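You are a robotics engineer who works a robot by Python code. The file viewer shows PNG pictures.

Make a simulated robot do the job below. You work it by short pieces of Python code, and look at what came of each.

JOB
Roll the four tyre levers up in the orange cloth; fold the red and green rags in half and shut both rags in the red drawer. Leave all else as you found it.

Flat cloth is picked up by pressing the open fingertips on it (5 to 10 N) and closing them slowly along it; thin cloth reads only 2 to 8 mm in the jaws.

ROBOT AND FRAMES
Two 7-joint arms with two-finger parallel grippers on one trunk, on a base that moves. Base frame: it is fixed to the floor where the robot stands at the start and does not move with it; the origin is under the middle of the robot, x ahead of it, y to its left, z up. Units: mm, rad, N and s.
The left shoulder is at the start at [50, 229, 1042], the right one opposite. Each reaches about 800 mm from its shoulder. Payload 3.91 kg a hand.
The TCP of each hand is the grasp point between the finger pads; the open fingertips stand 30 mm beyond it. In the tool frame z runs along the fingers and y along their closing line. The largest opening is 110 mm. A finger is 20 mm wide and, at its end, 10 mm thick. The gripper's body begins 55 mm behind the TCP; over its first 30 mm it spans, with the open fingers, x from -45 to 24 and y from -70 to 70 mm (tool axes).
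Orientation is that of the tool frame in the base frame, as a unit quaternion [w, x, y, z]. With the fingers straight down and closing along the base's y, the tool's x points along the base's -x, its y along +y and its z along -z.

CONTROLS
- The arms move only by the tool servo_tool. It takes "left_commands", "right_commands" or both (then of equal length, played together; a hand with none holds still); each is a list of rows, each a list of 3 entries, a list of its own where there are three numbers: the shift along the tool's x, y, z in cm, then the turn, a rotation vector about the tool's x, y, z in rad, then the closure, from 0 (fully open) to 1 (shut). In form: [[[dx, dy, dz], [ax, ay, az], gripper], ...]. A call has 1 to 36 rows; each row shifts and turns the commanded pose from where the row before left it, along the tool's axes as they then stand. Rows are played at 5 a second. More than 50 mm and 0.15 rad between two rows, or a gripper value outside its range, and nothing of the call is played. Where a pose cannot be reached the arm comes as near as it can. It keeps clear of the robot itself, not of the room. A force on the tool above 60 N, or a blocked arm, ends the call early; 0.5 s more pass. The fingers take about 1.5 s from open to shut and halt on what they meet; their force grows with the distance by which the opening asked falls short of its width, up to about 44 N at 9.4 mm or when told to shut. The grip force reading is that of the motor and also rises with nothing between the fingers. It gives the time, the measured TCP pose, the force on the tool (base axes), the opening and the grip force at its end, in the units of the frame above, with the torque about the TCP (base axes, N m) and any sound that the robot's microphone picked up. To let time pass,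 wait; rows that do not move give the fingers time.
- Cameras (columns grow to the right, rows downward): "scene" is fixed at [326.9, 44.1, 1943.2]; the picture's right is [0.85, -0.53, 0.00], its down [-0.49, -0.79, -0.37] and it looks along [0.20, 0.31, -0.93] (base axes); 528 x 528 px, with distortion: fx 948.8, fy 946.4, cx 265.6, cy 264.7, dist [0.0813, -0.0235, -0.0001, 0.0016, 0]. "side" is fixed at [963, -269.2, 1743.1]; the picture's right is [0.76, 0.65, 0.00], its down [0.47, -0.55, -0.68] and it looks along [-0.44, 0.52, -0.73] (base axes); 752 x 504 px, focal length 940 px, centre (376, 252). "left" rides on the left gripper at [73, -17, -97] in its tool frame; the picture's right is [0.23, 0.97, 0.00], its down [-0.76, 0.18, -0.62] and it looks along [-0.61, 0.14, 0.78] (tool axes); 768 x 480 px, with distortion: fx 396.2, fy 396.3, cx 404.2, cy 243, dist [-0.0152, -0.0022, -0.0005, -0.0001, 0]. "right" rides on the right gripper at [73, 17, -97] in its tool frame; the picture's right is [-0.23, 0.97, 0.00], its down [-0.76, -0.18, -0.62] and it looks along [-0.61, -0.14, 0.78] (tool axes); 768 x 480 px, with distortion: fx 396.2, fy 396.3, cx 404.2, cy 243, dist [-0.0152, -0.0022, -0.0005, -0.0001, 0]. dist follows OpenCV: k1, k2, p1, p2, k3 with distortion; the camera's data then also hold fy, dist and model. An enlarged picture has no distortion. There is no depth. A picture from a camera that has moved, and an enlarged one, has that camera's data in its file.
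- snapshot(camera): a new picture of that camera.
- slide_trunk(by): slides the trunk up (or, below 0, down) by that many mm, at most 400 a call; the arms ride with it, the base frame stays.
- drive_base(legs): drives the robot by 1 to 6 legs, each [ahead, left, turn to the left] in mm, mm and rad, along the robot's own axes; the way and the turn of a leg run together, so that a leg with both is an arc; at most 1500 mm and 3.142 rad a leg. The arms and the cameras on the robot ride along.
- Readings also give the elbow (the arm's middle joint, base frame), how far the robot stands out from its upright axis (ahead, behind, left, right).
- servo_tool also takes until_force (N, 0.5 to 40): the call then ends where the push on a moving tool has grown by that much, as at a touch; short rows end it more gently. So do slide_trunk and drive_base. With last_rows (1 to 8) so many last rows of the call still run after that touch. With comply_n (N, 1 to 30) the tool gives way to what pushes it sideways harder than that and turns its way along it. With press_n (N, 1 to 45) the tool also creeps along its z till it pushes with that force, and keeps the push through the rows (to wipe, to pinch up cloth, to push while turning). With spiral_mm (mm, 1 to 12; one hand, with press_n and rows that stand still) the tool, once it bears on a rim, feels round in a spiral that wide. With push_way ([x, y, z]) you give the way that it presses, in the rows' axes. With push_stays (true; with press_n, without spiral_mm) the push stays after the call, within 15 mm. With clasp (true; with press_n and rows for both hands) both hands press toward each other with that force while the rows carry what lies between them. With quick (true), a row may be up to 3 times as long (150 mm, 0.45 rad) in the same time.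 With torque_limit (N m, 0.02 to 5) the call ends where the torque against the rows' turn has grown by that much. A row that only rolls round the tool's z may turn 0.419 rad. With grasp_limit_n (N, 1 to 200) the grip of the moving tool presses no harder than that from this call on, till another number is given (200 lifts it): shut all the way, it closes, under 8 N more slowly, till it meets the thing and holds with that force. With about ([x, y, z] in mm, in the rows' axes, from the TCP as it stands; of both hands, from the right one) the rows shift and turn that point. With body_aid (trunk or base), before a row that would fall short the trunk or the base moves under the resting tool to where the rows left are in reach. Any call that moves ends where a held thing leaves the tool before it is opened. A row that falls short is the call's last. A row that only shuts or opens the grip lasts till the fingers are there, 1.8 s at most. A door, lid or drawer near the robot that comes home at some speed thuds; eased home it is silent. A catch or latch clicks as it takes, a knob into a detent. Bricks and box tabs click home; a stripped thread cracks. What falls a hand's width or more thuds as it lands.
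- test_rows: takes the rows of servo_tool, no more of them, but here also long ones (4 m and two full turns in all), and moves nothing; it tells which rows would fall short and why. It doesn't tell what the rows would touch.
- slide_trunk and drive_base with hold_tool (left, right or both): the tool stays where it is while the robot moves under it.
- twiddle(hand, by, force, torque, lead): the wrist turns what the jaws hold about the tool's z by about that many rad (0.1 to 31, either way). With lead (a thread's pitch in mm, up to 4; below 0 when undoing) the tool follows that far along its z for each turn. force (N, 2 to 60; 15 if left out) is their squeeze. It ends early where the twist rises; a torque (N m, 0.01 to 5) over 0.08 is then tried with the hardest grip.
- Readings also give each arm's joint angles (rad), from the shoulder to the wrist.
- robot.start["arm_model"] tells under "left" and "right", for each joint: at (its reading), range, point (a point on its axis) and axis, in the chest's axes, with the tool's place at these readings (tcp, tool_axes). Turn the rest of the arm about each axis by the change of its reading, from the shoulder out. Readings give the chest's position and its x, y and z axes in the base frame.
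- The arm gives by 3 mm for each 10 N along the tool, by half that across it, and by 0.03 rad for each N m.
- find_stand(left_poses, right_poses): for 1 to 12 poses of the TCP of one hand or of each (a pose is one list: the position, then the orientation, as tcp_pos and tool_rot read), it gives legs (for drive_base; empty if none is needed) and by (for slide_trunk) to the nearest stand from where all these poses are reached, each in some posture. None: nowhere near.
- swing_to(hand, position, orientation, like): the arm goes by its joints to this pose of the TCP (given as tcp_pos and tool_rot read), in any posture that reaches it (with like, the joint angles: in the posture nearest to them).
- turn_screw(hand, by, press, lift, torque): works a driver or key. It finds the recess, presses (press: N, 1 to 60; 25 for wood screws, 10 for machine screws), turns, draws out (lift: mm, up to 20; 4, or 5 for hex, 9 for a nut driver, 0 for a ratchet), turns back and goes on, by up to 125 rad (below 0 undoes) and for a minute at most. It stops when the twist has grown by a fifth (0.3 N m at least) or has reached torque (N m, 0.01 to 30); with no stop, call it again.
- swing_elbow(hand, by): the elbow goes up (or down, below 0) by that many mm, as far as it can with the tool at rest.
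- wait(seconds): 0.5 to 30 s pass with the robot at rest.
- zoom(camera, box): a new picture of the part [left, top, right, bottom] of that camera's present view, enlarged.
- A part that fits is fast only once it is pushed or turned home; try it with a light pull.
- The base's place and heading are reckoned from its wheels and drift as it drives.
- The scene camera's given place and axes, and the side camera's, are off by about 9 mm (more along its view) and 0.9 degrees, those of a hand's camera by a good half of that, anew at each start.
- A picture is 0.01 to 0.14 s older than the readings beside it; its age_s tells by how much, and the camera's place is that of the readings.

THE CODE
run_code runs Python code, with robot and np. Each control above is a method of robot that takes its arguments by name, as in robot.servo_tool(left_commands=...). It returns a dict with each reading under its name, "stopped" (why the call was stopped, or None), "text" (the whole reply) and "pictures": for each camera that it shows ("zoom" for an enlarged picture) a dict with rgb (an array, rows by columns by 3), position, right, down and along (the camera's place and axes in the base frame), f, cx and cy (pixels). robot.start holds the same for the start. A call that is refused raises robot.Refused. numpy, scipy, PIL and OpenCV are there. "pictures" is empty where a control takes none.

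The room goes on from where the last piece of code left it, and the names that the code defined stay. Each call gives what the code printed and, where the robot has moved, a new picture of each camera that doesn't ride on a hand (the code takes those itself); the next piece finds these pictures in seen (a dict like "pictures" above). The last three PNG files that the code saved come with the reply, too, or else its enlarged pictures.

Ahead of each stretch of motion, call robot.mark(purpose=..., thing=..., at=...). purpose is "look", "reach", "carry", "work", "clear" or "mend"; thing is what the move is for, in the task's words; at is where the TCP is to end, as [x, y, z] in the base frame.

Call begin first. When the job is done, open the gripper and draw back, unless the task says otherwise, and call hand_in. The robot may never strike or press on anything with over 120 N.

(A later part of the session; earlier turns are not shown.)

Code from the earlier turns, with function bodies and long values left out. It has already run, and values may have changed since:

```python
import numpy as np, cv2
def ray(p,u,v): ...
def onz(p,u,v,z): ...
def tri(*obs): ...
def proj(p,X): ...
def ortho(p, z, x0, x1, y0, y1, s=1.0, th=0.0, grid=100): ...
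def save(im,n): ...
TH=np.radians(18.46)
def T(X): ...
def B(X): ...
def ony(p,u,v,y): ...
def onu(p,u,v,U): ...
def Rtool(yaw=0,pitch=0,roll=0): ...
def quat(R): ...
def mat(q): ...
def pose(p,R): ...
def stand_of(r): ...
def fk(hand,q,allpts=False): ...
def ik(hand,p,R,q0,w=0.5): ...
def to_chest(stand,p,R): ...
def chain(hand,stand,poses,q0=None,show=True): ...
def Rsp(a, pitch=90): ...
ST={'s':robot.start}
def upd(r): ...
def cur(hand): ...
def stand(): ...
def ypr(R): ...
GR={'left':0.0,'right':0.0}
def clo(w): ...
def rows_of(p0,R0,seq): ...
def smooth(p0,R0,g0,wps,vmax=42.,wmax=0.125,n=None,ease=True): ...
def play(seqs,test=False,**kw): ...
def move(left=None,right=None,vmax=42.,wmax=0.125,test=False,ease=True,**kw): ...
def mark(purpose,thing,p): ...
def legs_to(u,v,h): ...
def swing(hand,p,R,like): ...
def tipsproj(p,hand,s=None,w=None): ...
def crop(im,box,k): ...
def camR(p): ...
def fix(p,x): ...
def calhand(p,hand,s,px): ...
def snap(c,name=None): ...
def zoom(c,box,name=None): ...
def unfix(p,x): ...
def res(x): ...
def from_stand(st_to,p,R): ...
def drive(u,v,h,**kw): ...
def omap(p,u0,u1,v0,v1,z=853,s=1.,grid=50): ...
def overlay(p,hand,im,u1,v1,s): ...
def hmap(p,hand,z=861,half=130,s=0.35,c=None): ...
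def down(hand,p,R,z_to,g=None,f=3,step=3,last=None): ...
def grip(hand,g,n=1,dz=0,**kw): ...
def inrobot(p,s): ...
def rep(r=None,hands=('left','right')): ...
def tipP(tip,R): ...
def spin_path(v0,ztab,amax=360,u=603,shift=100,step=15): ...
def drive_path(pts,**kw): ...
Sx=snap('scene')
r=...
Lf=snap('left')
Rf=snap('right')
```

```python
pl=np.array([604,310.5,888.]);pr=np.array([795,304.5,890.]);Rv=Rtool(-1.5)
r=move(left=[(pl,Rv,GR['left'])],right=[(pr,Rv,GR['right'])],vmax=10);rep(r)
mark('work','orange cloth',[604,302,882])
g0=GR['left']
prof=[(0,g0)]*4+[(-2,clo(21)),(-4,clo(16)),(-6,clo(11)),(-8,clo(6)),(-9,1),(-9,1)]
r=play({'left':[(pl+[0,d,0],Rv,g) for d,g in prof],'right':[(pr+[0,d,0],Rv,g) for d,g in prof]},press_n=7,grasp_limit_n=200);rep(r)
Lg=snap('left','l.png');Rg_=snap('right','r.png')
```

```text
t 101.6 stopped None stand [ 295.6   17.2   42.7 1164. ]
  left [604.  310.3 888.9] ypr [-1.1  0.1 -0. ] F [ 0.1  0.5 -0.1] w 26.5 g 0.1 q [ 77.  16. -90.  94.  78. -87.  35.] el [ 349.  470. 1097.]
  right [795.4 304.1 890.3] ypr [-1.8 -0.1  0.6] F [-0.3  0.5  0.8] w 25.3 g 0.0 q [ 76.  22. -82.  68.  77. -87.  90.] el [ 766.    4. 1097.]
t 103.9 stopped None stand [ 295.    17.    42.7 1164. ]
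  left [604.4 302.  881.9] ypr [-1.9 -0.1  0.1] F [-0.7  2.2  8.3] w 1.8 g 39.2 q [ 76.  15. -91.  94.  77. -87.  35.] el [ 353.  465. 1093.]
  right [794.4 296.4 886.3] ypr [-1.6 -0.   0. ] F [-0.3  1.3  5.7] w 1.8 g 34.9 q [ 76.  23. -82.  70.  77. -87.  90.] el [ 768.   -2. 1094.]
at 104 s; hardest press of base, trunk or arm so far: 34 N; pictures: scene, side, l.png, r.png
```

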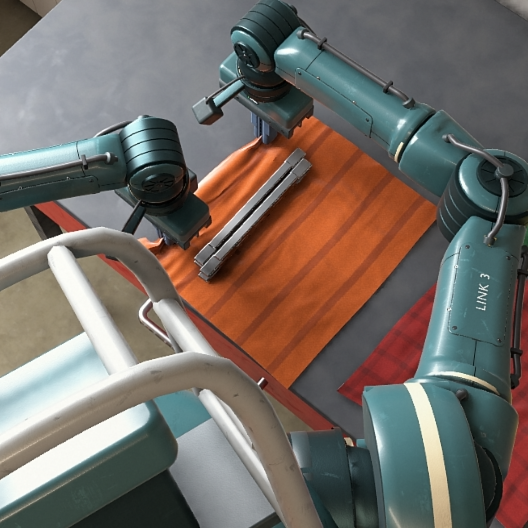

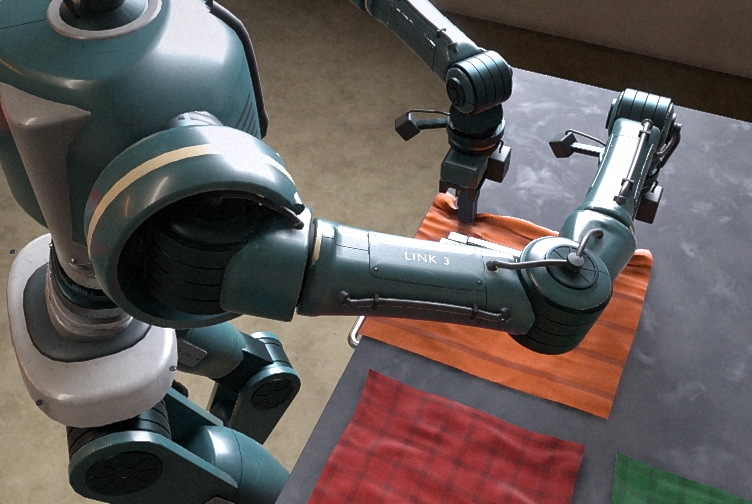

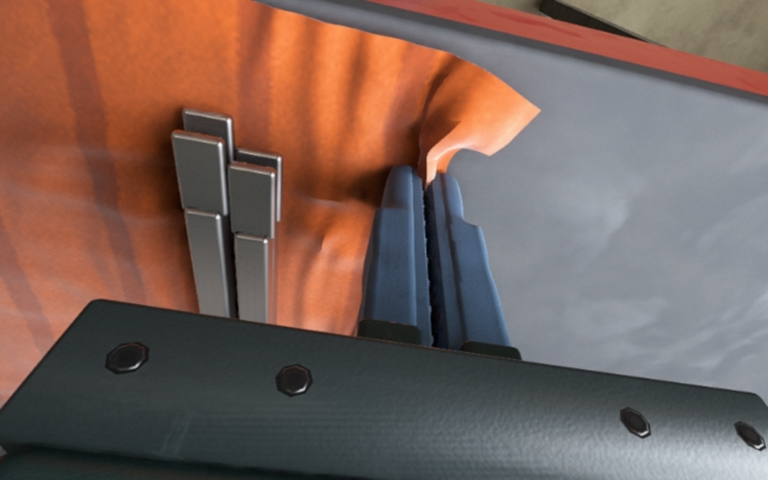

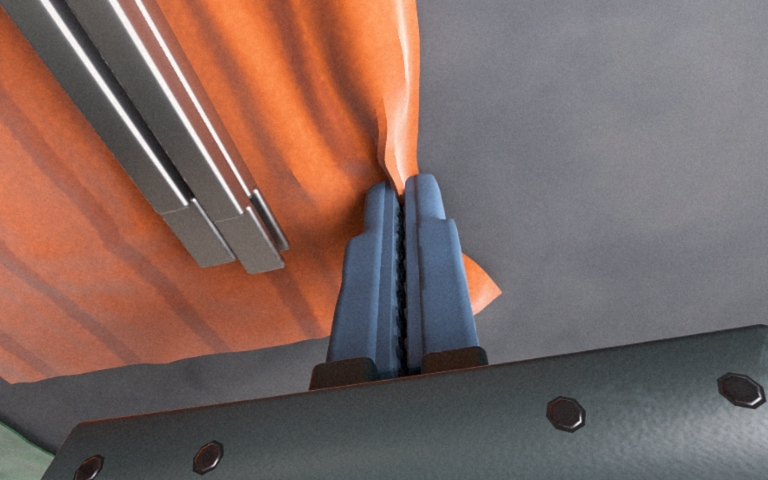

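```python
def flap(hand,vface,zt,tilt):
    p,R=cur(hand);u=p[0];pts=[]
    rel=[(46,9),(38,25),(24,38),(6,44),(-10,42),(-20,35),(-25,30)]
    for i,(dv,dz) in enumerate(rel):
        Ri=Rtool(-1.5,0,tilt*(i/(len(rel)-1))**1.1);pts.append((tipP([u,vface+dv,zt+dz],Ri),Ri,1))
    return pts
wl=flap('left',254,852,32);wr=flap('right',248.5,856,38)
mark('work','orange cloth',wl[-1][0])
move(left=wl,right=wr,vmax=12,wmax=0.07,test=True)
r=move(left=wl,right=wr,vmax=12,wmax=0.07);rep(r)
Lg=snap('left','l.png');Rg_=snap('right','r.png')
```

```text
every row is in reach
t 107.0 stopped None stand [ 295.7   17.3   42.7 1163.5]
  left [603.4 212.9 904.3] ypr [-1.5 -0.2 31.8] F [-0.3  0.5 -0.4] w 1.8 g 38.7 q [  87.  -12. -105.   93.   71. -104.   62.] el [ 452.  363. 1143.]
  right [794.1 204.5 907. ] ypr [-1.6  0.1 37.9] F [-0.2  0.4  0.2] w 1.8 g 34.9 q [ 59.  61. -72. 110.  72. -48.  92.] el [ 772. -211. 1083.]
at 108 s; hardest press of base, trunk or arm so far: 34 N; pictures: scene, side, l.png, r.png
```

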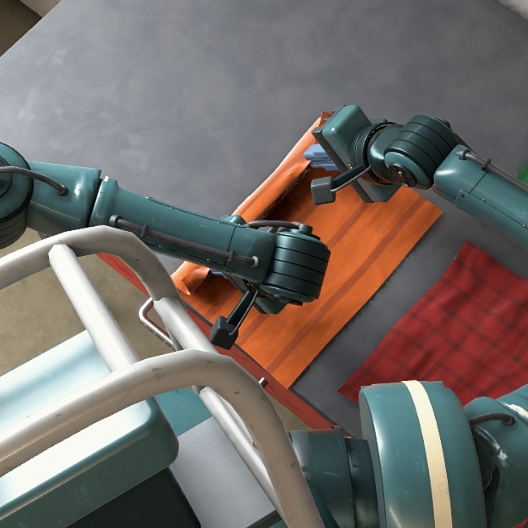

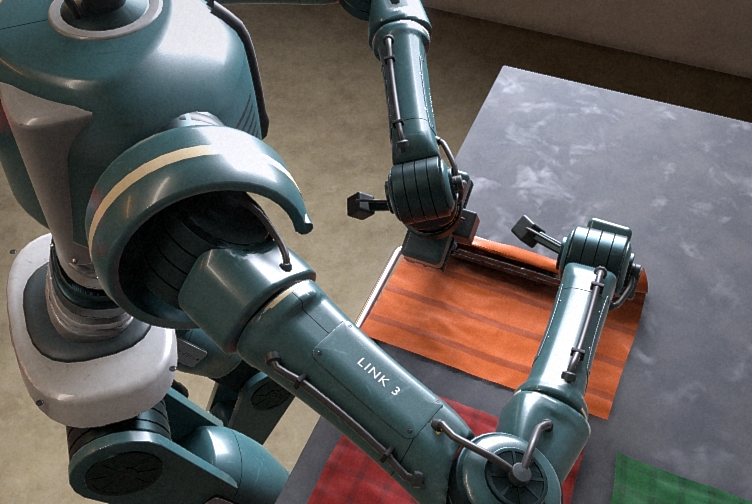

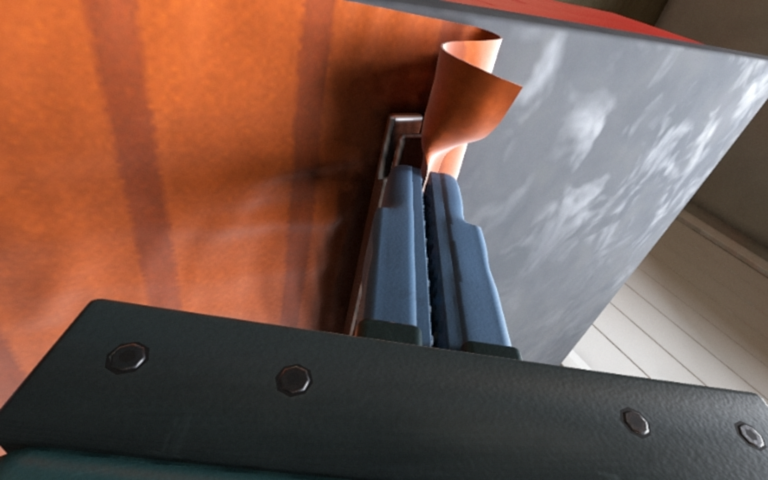

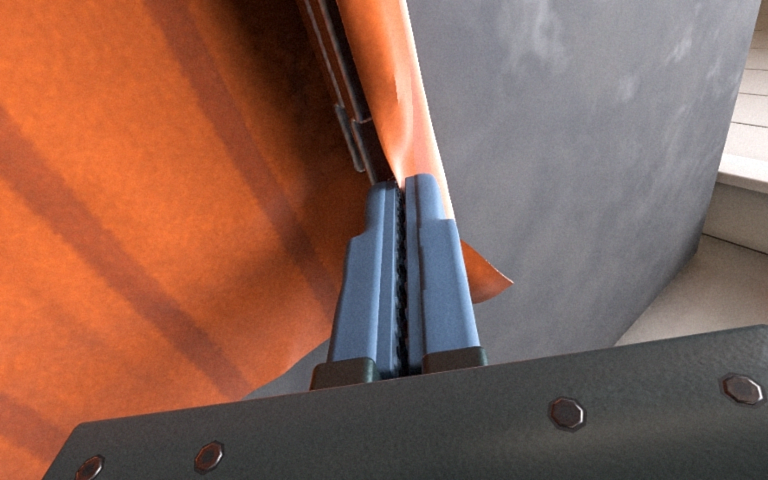

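```python
za_=zoom('scene',[150,95,370,315],'a.png');zb_=zoom('side',[440,200,660,340],'b.png');zc_=zoom('left',[340,10,580,200],'c.png')
```

```text
at 112 s; hardest press of base, trunk or arm so far: 34 N; pictures: a.png, b.png, c.png
```

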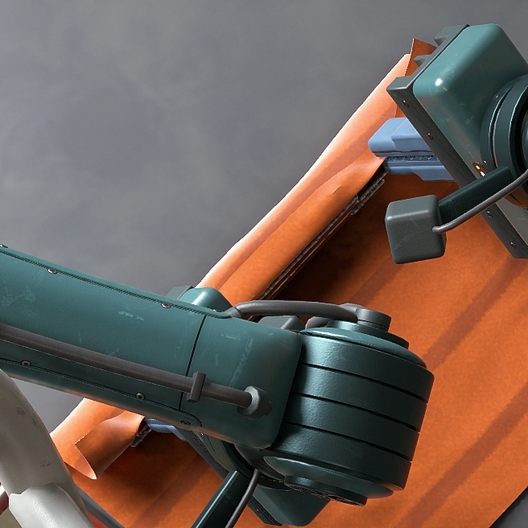

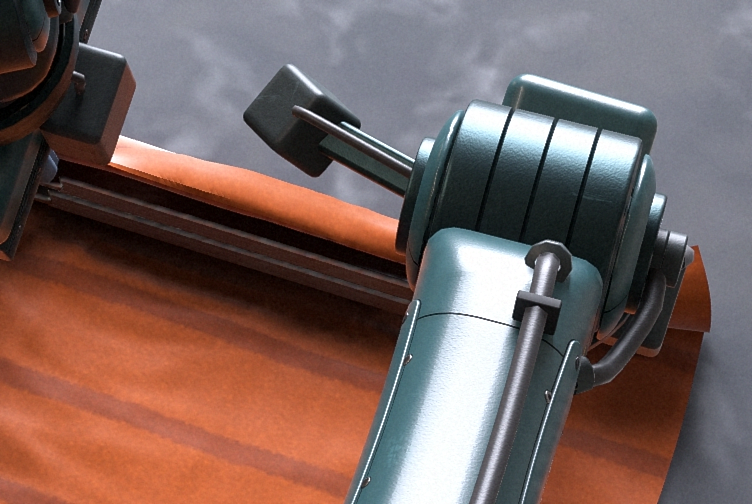

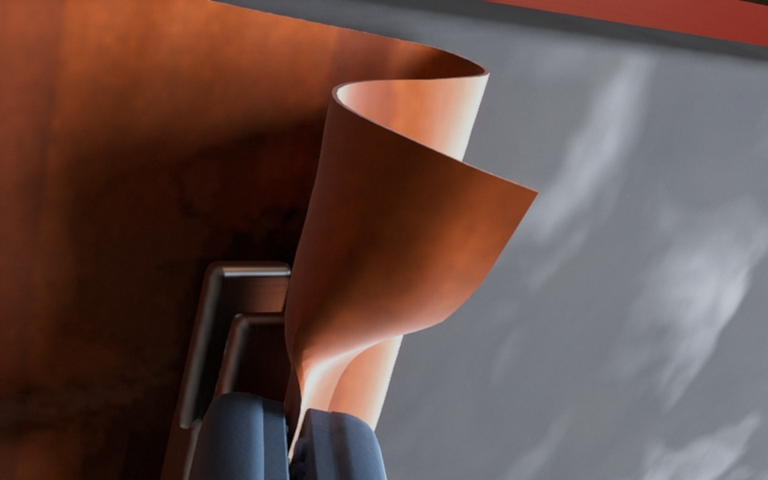

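```python
p,R=cur('left')
mark('clear','orange cloth',p+[-5,-20,40])
r=grip('left',clo(12))
r=move(left=[(p+[0,-14,5],R,clo(12)),(p+[-3,-22,20],Rtool(-1.5,0,24),clo(20)),(p+[-15,-12,45],Rtool(-1.5,12,10),clo(30))],vmax=15);rep(r)
Lg=snap('left','l.png')
za_=zoom('scene',[150,95,370,315],'a.png');zb_=zoom('side',[400,180,660,340],'b.png')
```

```text
t 115.1 stopped None stand [ 295.4   17.    42.7 1160.3]
  left [588.2 200.7 949.8] ypr [-1.6 12.4 10.2] F [ 0.1  0.6 -0.2] w 29.3 g 0.0 q [ 90.   4. -95. 112.  72. -89.  66.] el [ 404.  431. 1158.]
  right [794.2 204.1 906.6] ypr [-1.6  0.1 37.8] F [-0.1  0.4  0.3] w 1.8 g 35.3 q [ 59.  61. -72. 111.  72. -49.  92.] el [ 773. -212. 1081.]
at 115 s; hardest press of base, trunk or arm so far: 34 N; pictures: scene, side, l.png, a.png, b.png
```

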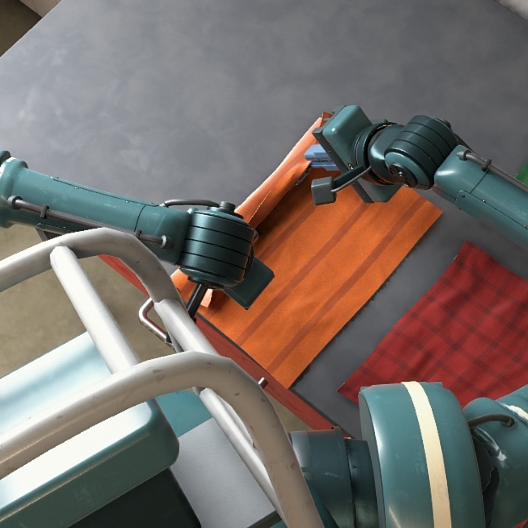

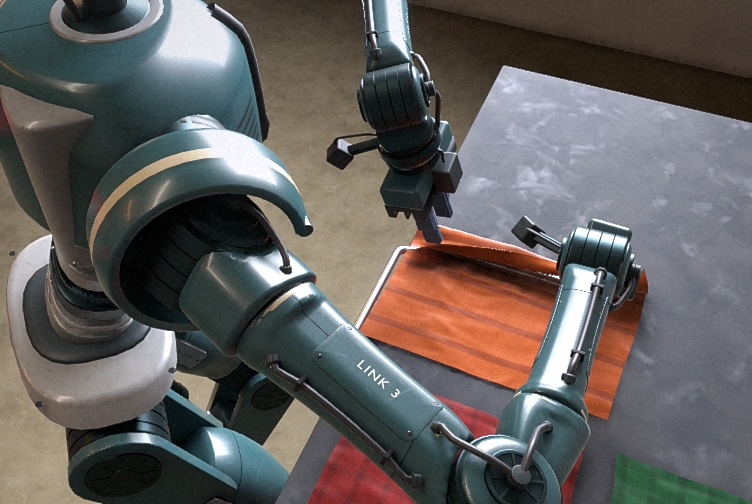

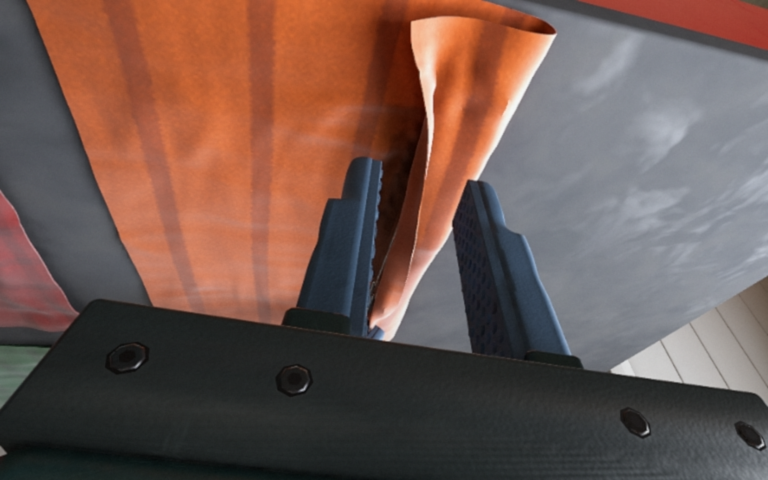

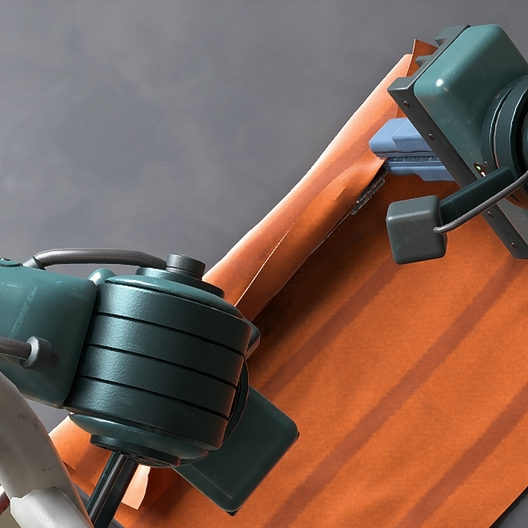

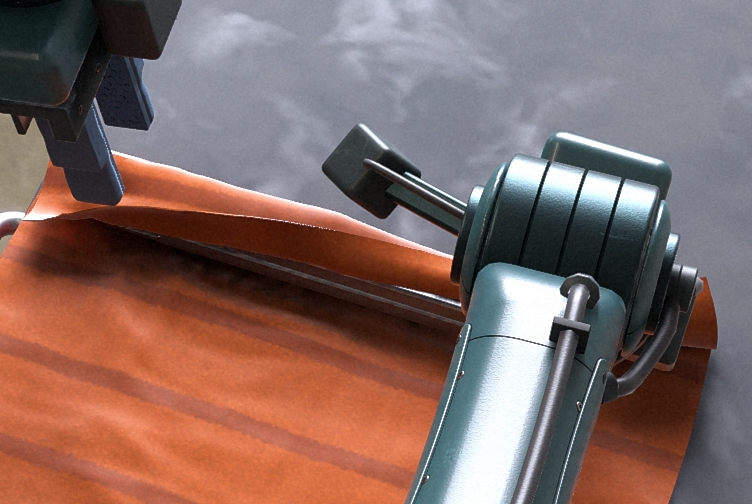

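```python
wps=[([578,212,972],Rsp(140,32),clo(50)),([574,220,975],Rsp(90,52),clo(70)),([580,226,955],Rsp(40,74),clo(95)),([592,228,905],Rsp(0,90),clo(100))]
seq=smooth(*cur('left'),GR['left'],wps,wmax=0.135);print(len(seq))
play({'left':seq},test=True)
sp=spin_path(239,851,390,step=30)
seq2=[w for w in wps]+[([603,239,866],Rsp(0),0.5)]+[(p,R,1) for _,p,R in sp[1:]]
play({'left':seq2},test=True)
```

```text
28
left hand would fall short: row 25, 26, 27, 28 (row 25: the arm would meet the robot's body; short by 4.0 mm and 0.052 rad; another posture of the arm reaches the last pose; with body_aid the robot looks for a place from which the rows are in reach)
left hand would fall short: row 4, 5, 6 (row 4: the arm would meet the robot's body; short by 21.0 mm and 0.314 rad; another posture of the arm reaches the last pose; with body_aid the robot looks for a place from which the rows are in reach)
at 115 s; hardest press of base, trunk or arm so far: 34 N; pictures: scene, side
```

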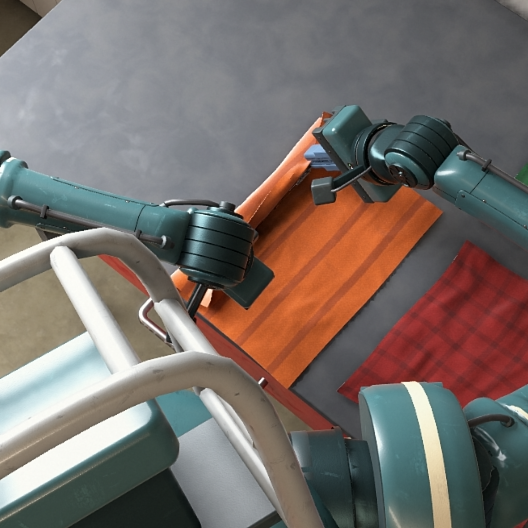

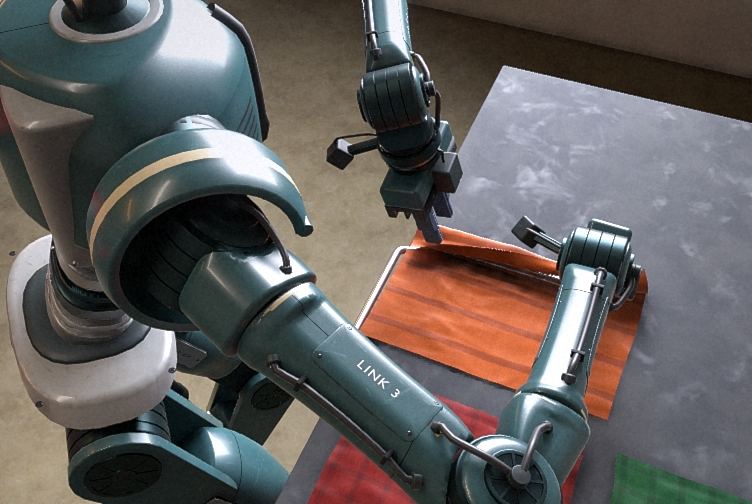

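```python
def test_at(st,hand,poses):
    seq=[(*from_stand(st,p,R),g) for p,R,g in poses]
    r=robot.test_rows(**{hand+'_commands':rows_of(*cur(hand),seq)});return r['text']
print(stand())
for du,dv,h,z in [(0,0,42.7,1160),(0,-50,42.7,1160),(0,-80,42.7,1160),(0,0,42.7,1110),(0,-50,42.7,1110),(0,0,42.7,1220),(-40,-30,30,1160),(-70,-30,25,1130),(-100,-60,15,1160),(-140,-90,5,1160)]:
    st=(295+du,17+dv,h,z)
    sp=spin_path(239,851,390,step=30)
    poses=wps+[([603,239,866],Rsp(0),0.5)]+[(p,R,1) for _,p,R in sp[1:]]
    print(st,test_at(st,'left',poses)[:150])
```

```text
(np.float64(295.39583567471146), np.float64(17.04201472945244), np.float64(42.67459674045884), np.float64(1160.3))
(295, 17, 42.7, 1160) left hand would fall short: row 4, 5, 6 (row 4: the arm would meet the robot's body; short by 20.0 mm and 0.297 rad; another posture of the arm reache
(295, -33, 42.7, 1160) every row is in reach
(295, -63, 42.7, 1160) every row is in reach
(295, 17, 42.7, 1110) left hand would fall short: row 4, 5 (row 4: the arm would meet the robot's body; short by 19.0 mm and 0.279 rad; another posture of the arm reaches t
(295, -33, 42.7, 1110) every row is in reach
(295, 17, 42.7, 1220) left hand would fall short: row 4, 5, 6 (row 4: the arm would meet the robot's body; short by 27.0 mm and 0.401 rad; another posture of the arm reache
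(255, -13, 30, 1160) every row is in reach
(225, -13, 25, 1130) every row is in reach
(195, -43, 15, 1160) every row is in reach
(155, -73, 5, 1160) every row is in reach
at 115 s; hardest press of base, trunk or arm so far: 34 N; pictures: scene, side
```

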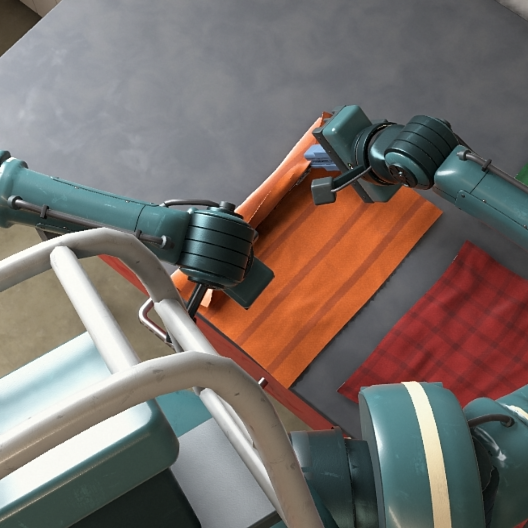

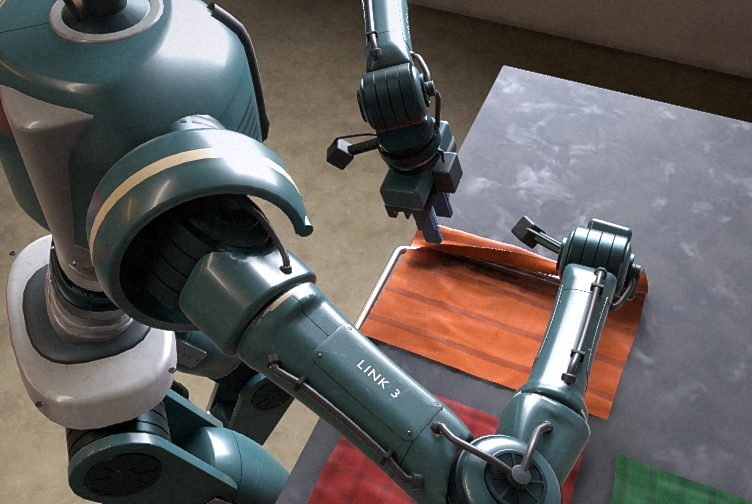

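```python
mark('reach','orange cloth with the tyre levers',[592,228,905])
r=drive(293,-50,42.5,hold_tool='both');rep(r)
seq=smooth(*cur('left'),GR['left'],wps,wmax=0.135)
r=play({'left':seq},test=True)
assert 'every row' in r['text']
r=play({'left':seq});rep(r)
Lh=snap('left','l.png')
```

```text
t 117.2 stopped None stand [ 294.   -50.5   42.7 1162.3]
  left [588.1 202.4 948.4] ypr [-1.6 12.4 10.2] F [ 0.2  0.3 -0.2] w 29.3 g 0.2 q [ 90.  15. -96. 112.  72. -86.  56.] el [ 359.  403. 1159.]
  right [794.1 206.3 906.3] ypr [-1.6  0.2 37.8] F [-0.3  0.2  0. ] w 1.8 g 35.3 q [ 63.  48. -73. 100.  69. -52.  94.] el [ 779. -211. 1066.]
every row is in reach
t 123.3 stopped None stand [ 293.9  -50.8   42.7 1162.6]
  left [591.6 228.5 904.9] ypr [-99.1 -89.9  80.7] F [ 0.9 -0.2  0.1] w 100.2 g 0.0 q [ -8.  16. -31. 118.  40. -14. 150.] el [107. 188. 862.]
  right [794.  206.  906.3] ypr [-1.6  0.2 37.8] F [-0.2  0.6  0.1] w 1.8 g 34.9 q [ 63.  48. -73. 100.  69. -52.  94.] el [ 779. -211. 1066.]
at 123 s; hardest press of base, trunk or arm so far: 34 N; pictures: scene, side, l.png
```

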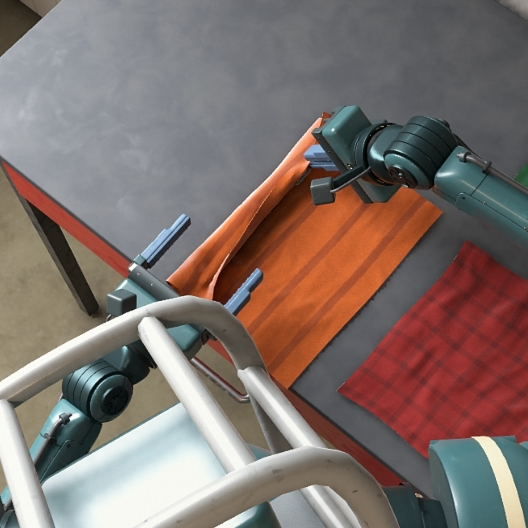

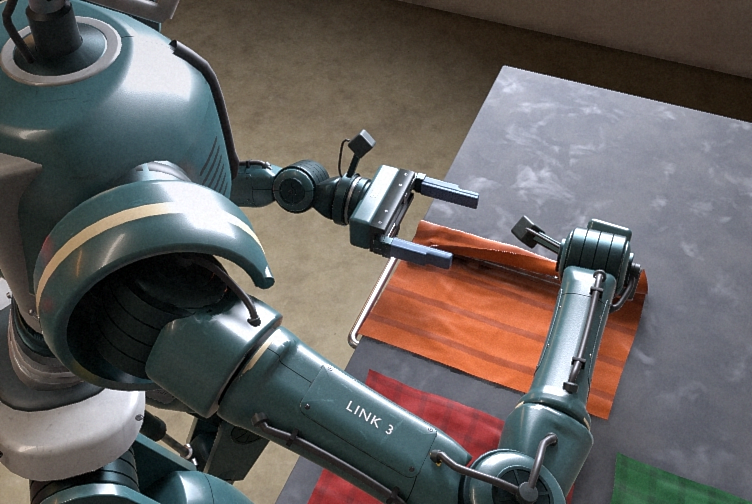

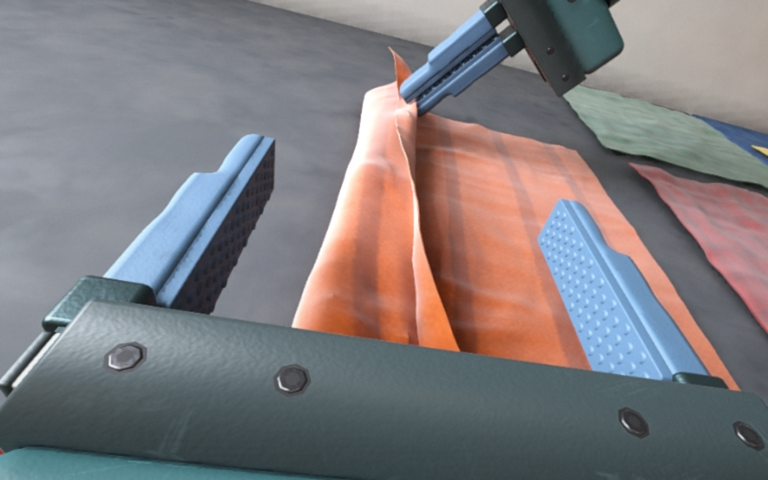

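```python
za_=zoom('scene',[110,195,290,375]);zb_=zoom('side',[340,150,520,290])
def drawtool(p,hand,off=(0,0,0)):
    im=p['rgb'].copy();P_,R=cur(hand);P_=P_+off;w=ST['s'][hand+'_width']/2+1.8
    for sg in (-1,1):
        pts=[B(P_+R@[x,sg*y,30]) for x,y in ((10,w),(10,w+10),(-10,w+10),(-10,w))]
        cv2.polylines(im,[np.round(proj(p,pts)).astype(np.int32)],True,(255,0,255),1)
    pts=[B(P_+R@[x,y,-55]) for x,y in ((24,55),(24,-55),(-24,-55),(-24,55))]
    cv2.polylines(im,[np.round(proj(p,pts)).astype(np.int32)],True,(0,255,0),1)
    pts=[B([553,v,851]) for v in (50,450)]
    cv2.polylines(im,[np.round(proj(p,pts)).astype(np.int32)],True,(255,255,0),1)
    pts=[B(x) for x in ([590,233,871],[797,233,871],[797,261,871],[590,261,871])]
    cv2.polylines(im,[np.round(proj(p,pts)).astype(np.int32)],True,(0,255,255),1)
    return im
save(drawtool(za_,'left'),'a.png');save(drawtool(zb_,'left'),'b.png')
save(hmap(Lh,'left',872,130,0.35,c=[680,240]),'c.png')
```

```text
at 123 s; hardest press of base, trunk or arm so far: 34 N; pictures: a.png, b.png, c.png
```

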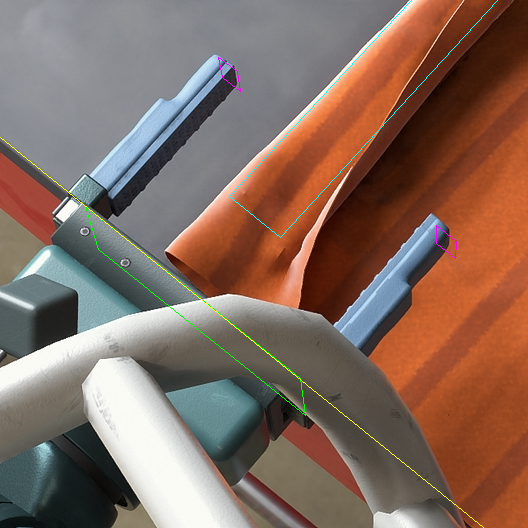

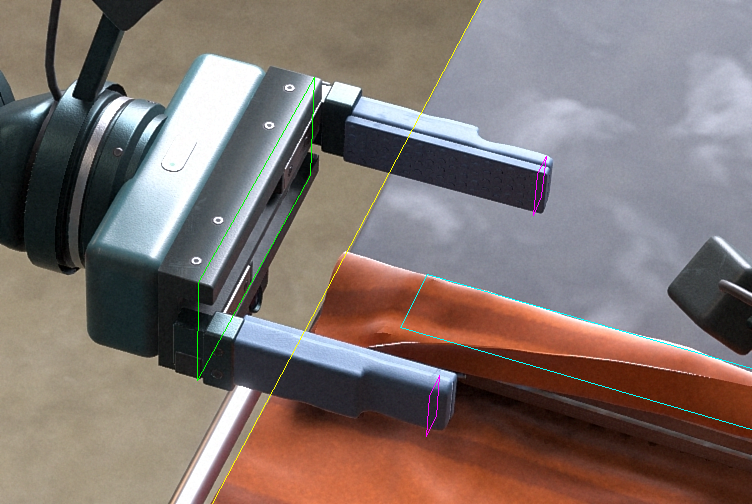

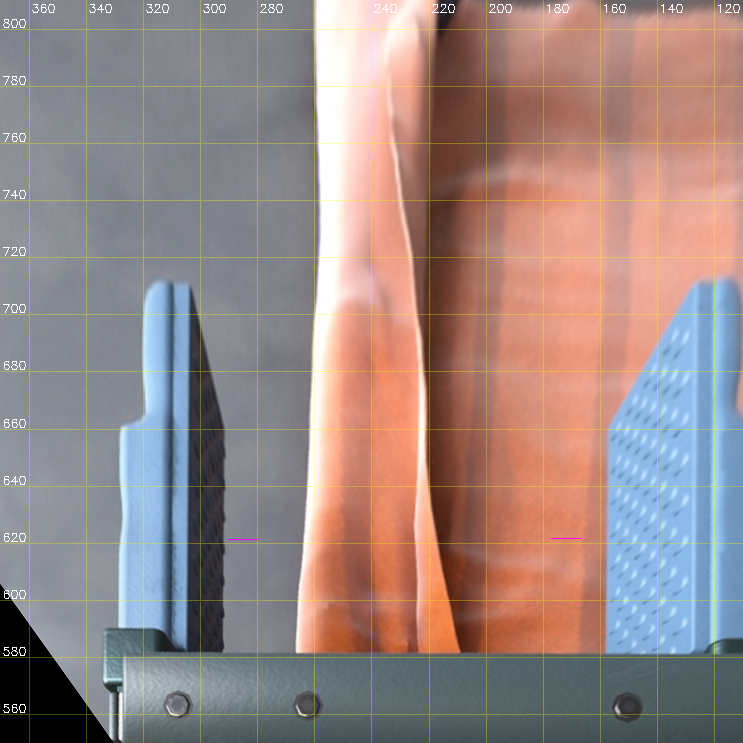

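```python
P_,R=cur('left');w=ST['s']['left_width']/2+1.8
print(R[:,1])
for a,b,loc in [((227,62),(548,172),[10,-w,30]),((237,80),(545,214),[-10,-w,30]),((432,214),(457,372),[10,w,30]),((449,245),(445,431),[-10,w+10,30])]:
    X=tri((za_,*a),(zb_,*b));print(T(X[0]),X[1],T(X[0])-(P_+R@loc))
X=tri((za_,85,231),(zb_,290,88));print('screw',T(X[0]),X[1])
X=tri((za_,125,262),(zb_,269,125));print('screw',T(X[0]),X[1])
X=tri((za_,166,251),(zb_,345,252));print('flap bulge near',T(X[0]),X[1])
```

```text
[ 0. -1.  0.]
[623.4 288.  909.8] [0.1, 0.1] [ 2.   7.4 -5. ]
[624.9 285.4 892.2] [0.2, 0.2] [ 3.5  4.9 -2.6]
[625.7 182.1 912.4] [0.6, 0.6] [ 3.9  5.3 -2.5]
[625.8 173.2 892.3] [0.6, 0.6] [ 4.   6.5 -2.7]
screw [529.6 277.3 926.1] [0.3, 0.3]
screw [529.8 256.7 926.3] [0.1, 0.1]
flap bulge near [556.8 266.7 864.3] [0.0, 0.0]
at 123 s; hardest press of base, trunk or arm so far: 34 N; pictures: none, as the robot has not moved
```

```python
R0s=Rsp(0)
mark('reach','orange cloth with the tyre levers',[601,230,868.5])
r=move(left=[([598,230,882],R0s,clo(90))],vmax=12);rep(r,['left'])
r=play({'left':[([600,230,879],R0s,clo(85)),([601,230,876],R0s,clo(80)),([601,230,873],R0s,clo(76)),([601,230,870.5],R0s,clo(72)),([601,230,868.5],R0s,clo(72))]},until_force=3);rep(r,['left'])
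p,R=cur('right')
mark('clear','orange cloth',[790,150,960])
r=grip('right',clo(12))
r=move(right=[(p+[0,-14,4],R,clo(12)),(p+[0,-26,18],R,clo(20)),([790,150,960],Rtool(0,0,25),clo(40))],vmax=18);rep(r)
Lh=snap('left','l.png')
za_=zoom('scene',[150,95,370,315],'a.png');zb_=zoom('side',[400,180,660,340],'b.png')
```

```text
t 124.6 stopped None stand [ 293.9  -50.8   42.7 1162.6]
  left [598.1 229.9 882.2] ypr [-72.9 -89.8 107.5] F [0.7 0.1 0.3] w 91.3 g 0.0 q [ -6.  18. -35. 112.  43.  -8. 149.] el [109. 206. 864.]
t 126.1 stopped None stand [ 293.9  -50.8   42.7 1162.6]
  left [601.1 230.2 869.2] ypr [137.2 -89.7 -43.1] F [ 1.  -0.   0.3] w 72.0 g 0.1 q [ -5.  18. -36. 110.  43.  -6. 149.] el [111. 207. 864.]
t 128.7 stopped None stand [ 293.8  -50.8   42.7 1162.6]
  left [601.  230.1 868.5] ypr [144.3 -89.6 -35.9] F [ 0.9 -0.   0.3] w 72.0 g 0.0 q [ -5.  18. -36. 110.  43.  -6. 149.] el [112. 208. 864.]
  right [789.9 150.1 960.1] ypr [ 0.1  0.  25.3] F [0.  0.  0.3] w 38.4 g 0.0 q [ 71.  53. -71. 106.  79. -71.  93.] el [ 788. -230. 1103.]
at 129 s; hardest press of base, trunk or arm so far: 34 N; pictures: scene, side, l.png, a.png, b.png
```

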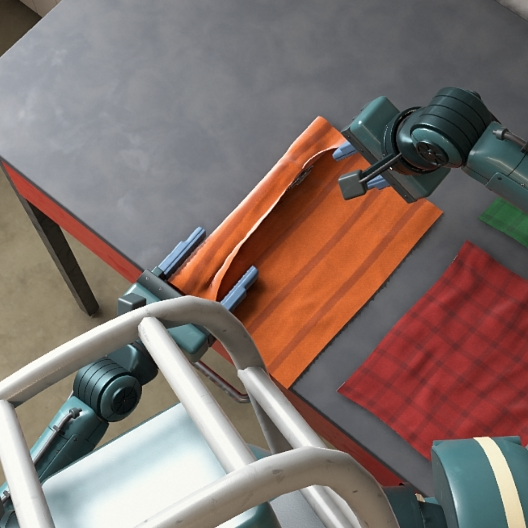

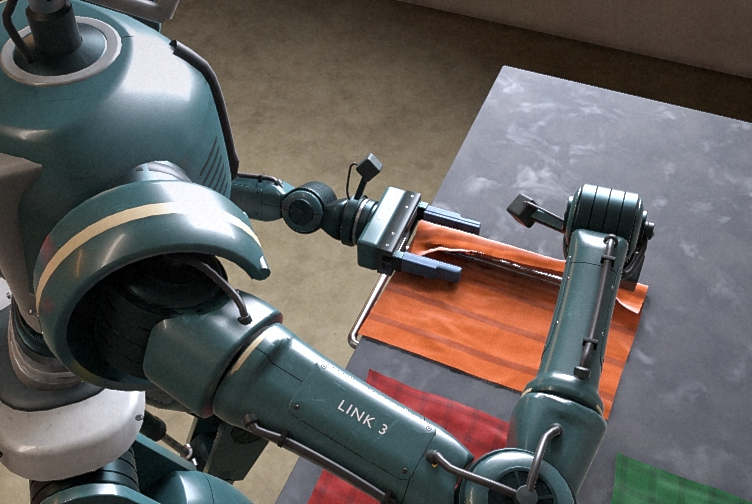

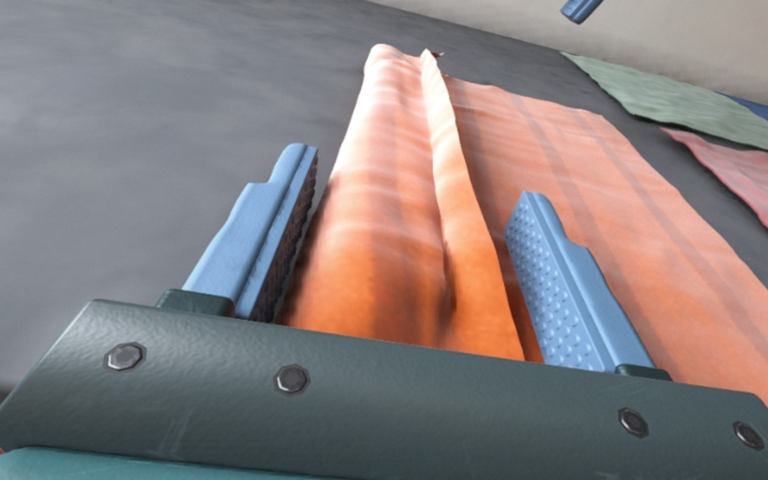

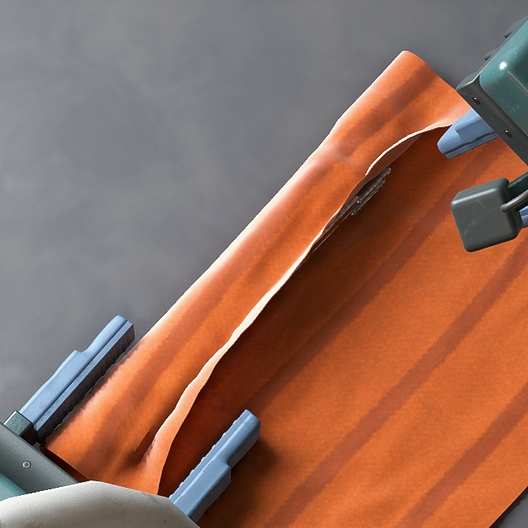

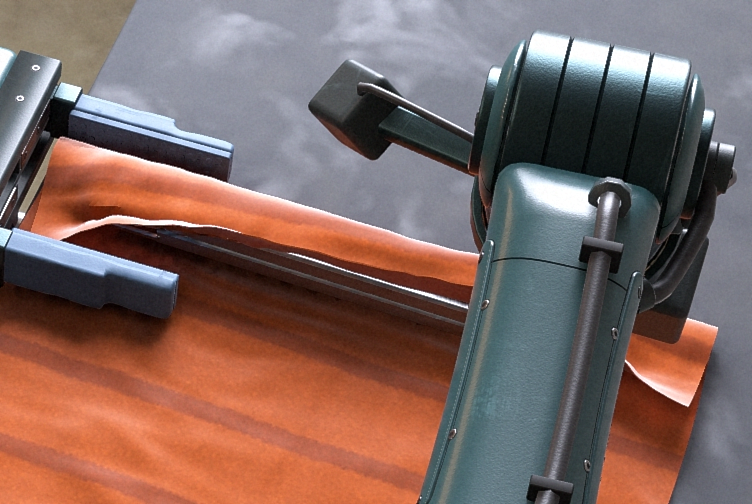

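```python
mark('work','orange cloth with the tyre levers',[601,242,868.5])
prof=[(232,64),(235,56),(238,48),(240,40),(241.5,33),(242,26),(242,18)]
r=play({'left':[([601,v,868.5],R0s,clo(w)) for v,w in prof]+[([601,242,868.5],R0s,1)]});rep(r,['left'])
Lh=snap('left','l.png')
za_=zoom('scene',[150,95,370,315],'a.png');zb_=zoom('side',[400,180,660,340],'b.png')
```

```text
t 131.0 stopped None stand [ 293.8  -51.3   42.7 1162.5]
  left [601.2 242.4 871.1] ypr [-25.  -89.4 154.7] F [1.6 1.8 4.3] w 30.7 g 43.4 q [ -3.  21. -37. 109.  45.  -4. 149.] el [111. 224. 868.]
at 132 s; hardest press of base, trunk or arm so far: 34 N; pictures: scene, side, l.png, a.png, b.png
```

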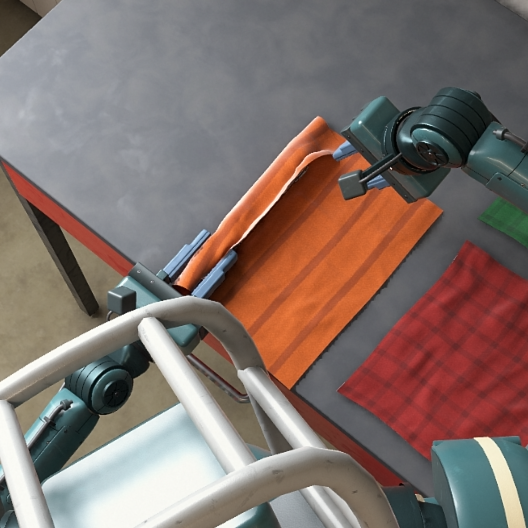

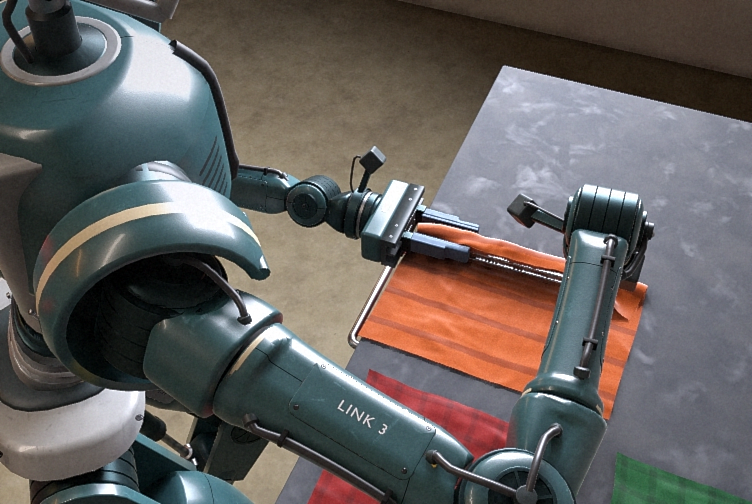

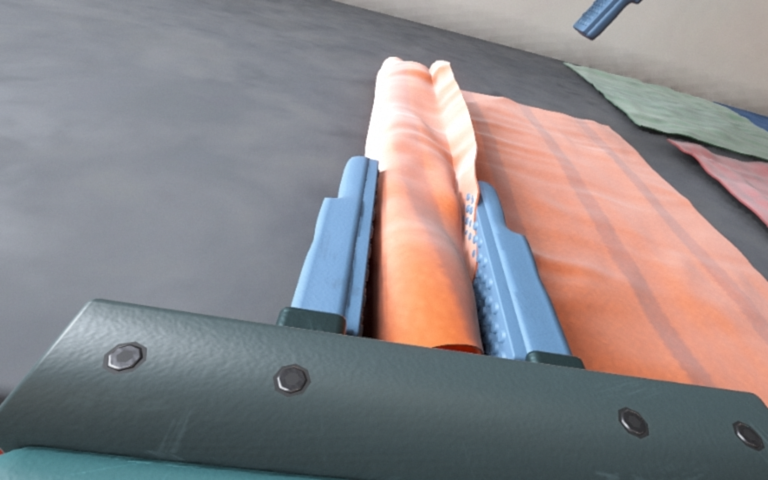

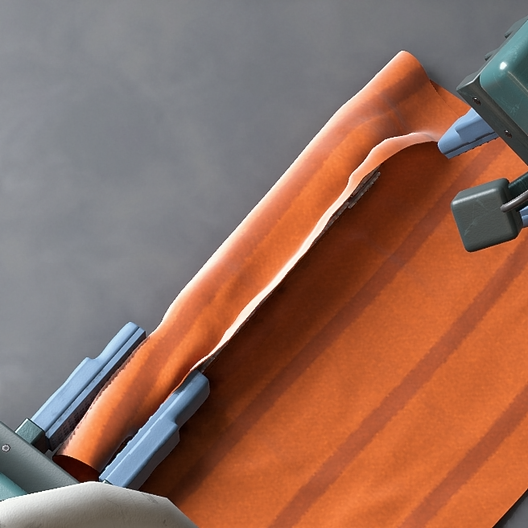

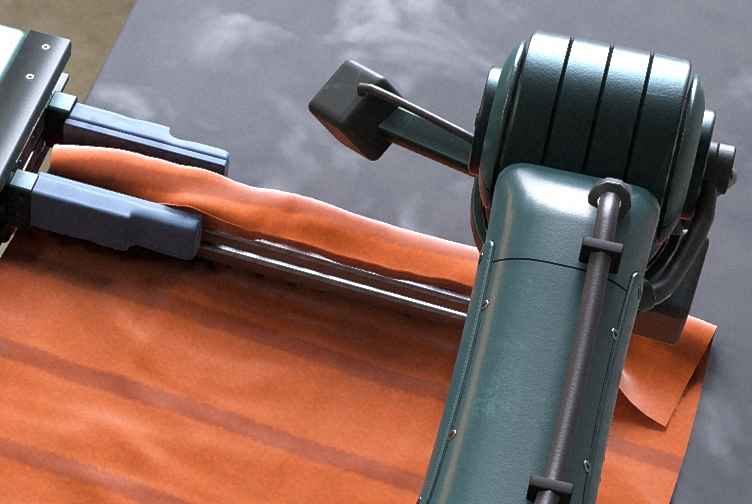

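```python
def spin_pose(a,amax=360,v0=242,shift=100,u=601,zt=854):
    s=np.sin(np.clip(min(a,amax-a)/60,0,1)*np.pi/2)
    h=15+(18-3*np.cos(2*np.radians(a)))*s
    R=Rsp(a,90-6*s);x=np.clip(a/200,0,1)
    return tipP([u+30,v0+shift*(3*x*x-2*x**3),zt+h],R),R,1
rep(hands=['left'])
play({'left':[spin_pose(a) for a in np.arange(12,361,12)]},test=True)
A1=[3,8,14]+list(np.arange(21,113,7.5))+[116,120]
seq=[spin_pose(a) for a in A1]
r=play({'left':seq},test=True)
assert 'every row' in r['text']
mark('work','orange cloth with the tyre levers',spin_pose(360)[0])
r=play({'left':seq});rep(r,['left'])
Lh=snap('left','l.png')
za_=zoom('scene',[110,70,380,340],'a.png');zb_=zoom('side',[380,150,670,340],'b.png')
```

```text
t 131.0 stopped None stand [ 293.8  -51.3   42.7 1162.5]
  left [601.2 242.4 871.1] ypr [-25.  -89.4 154.7] F [1.6 1.8 4.3] w 30.7 g 43.4 q [ -3.  21. -37. 109.  45.  -4. 149.] el [111. 224. 868.]
every row is in reach
every row is in reach
t 135.9 stopped None stand [ 293.9  -51.1   42.7 1162.4]
  left [601.1 306.2 890. ] ypr [ 86.1  30.1 -83.5] F [ 1.  -1.3 -0.1] w 27.6 g 38.3 q [ 13.  37. -46. 111.  -1.  -9.  96.] el [112. 329. 915.]
at 136 s; hardest press of base, trunk or arm so far: 34 N; pictures: scene, side, l.png, a.png, b.png
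```

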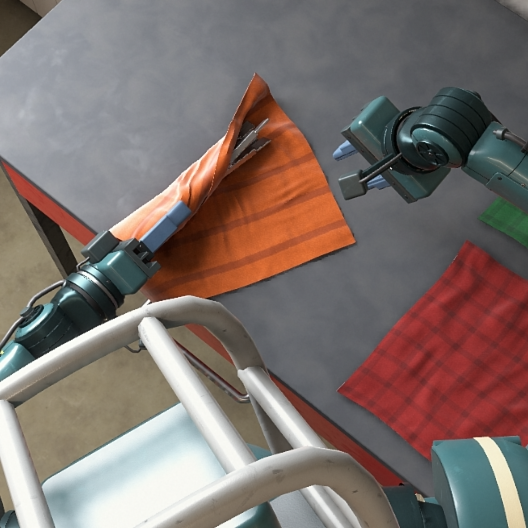

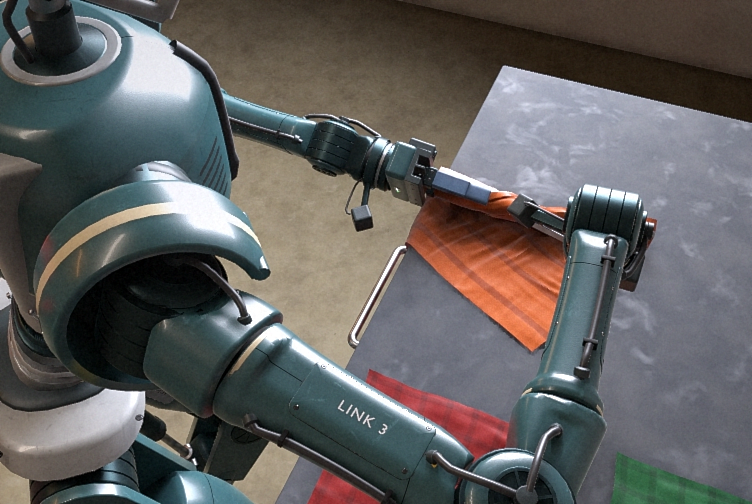

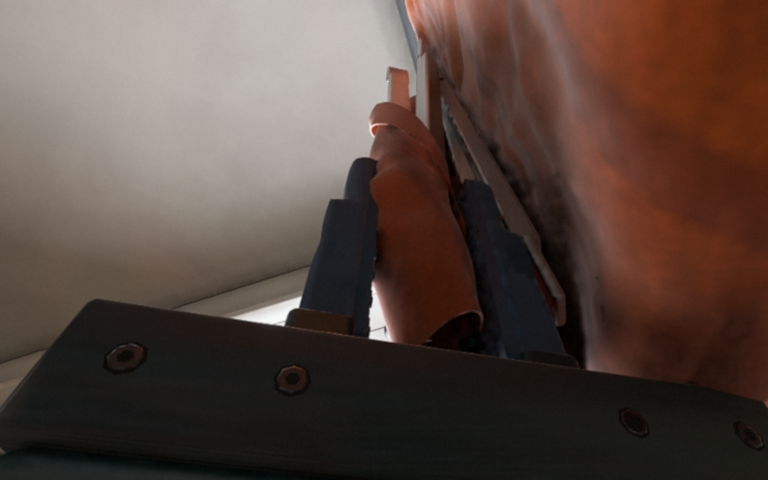

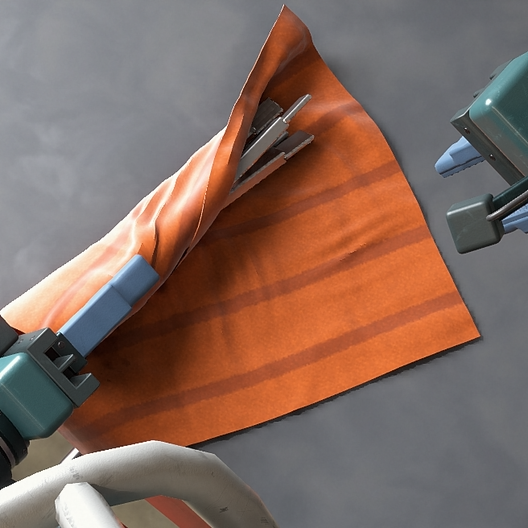

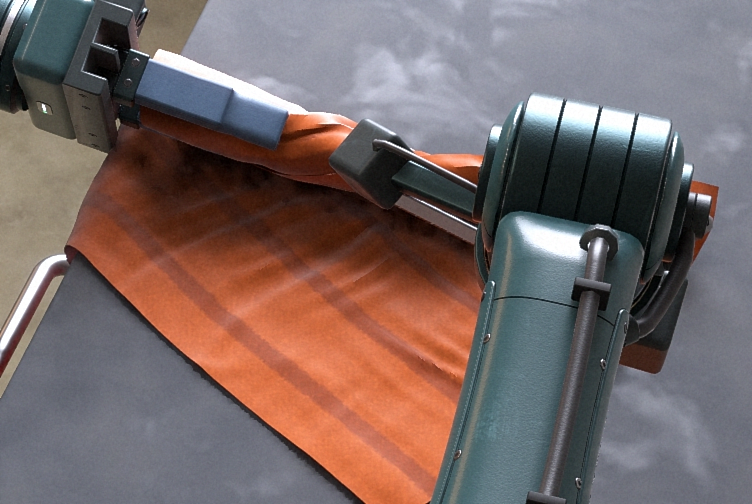

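```python
Rh=snap('right','r.png')
za_=zoom('scene',[195,70,305,180],'a.png')
p=zoom('left',[330,20,630,380]);im=p['rgb'].astype(float)/255;save((np.clip(im,0,1)**0.5*255).astype(np.uint8),'b.png')
```

```text
at 136 s; hardest press of base, trunk or arm so far: 34 N; pictures: r.png, a.png, b.png
```

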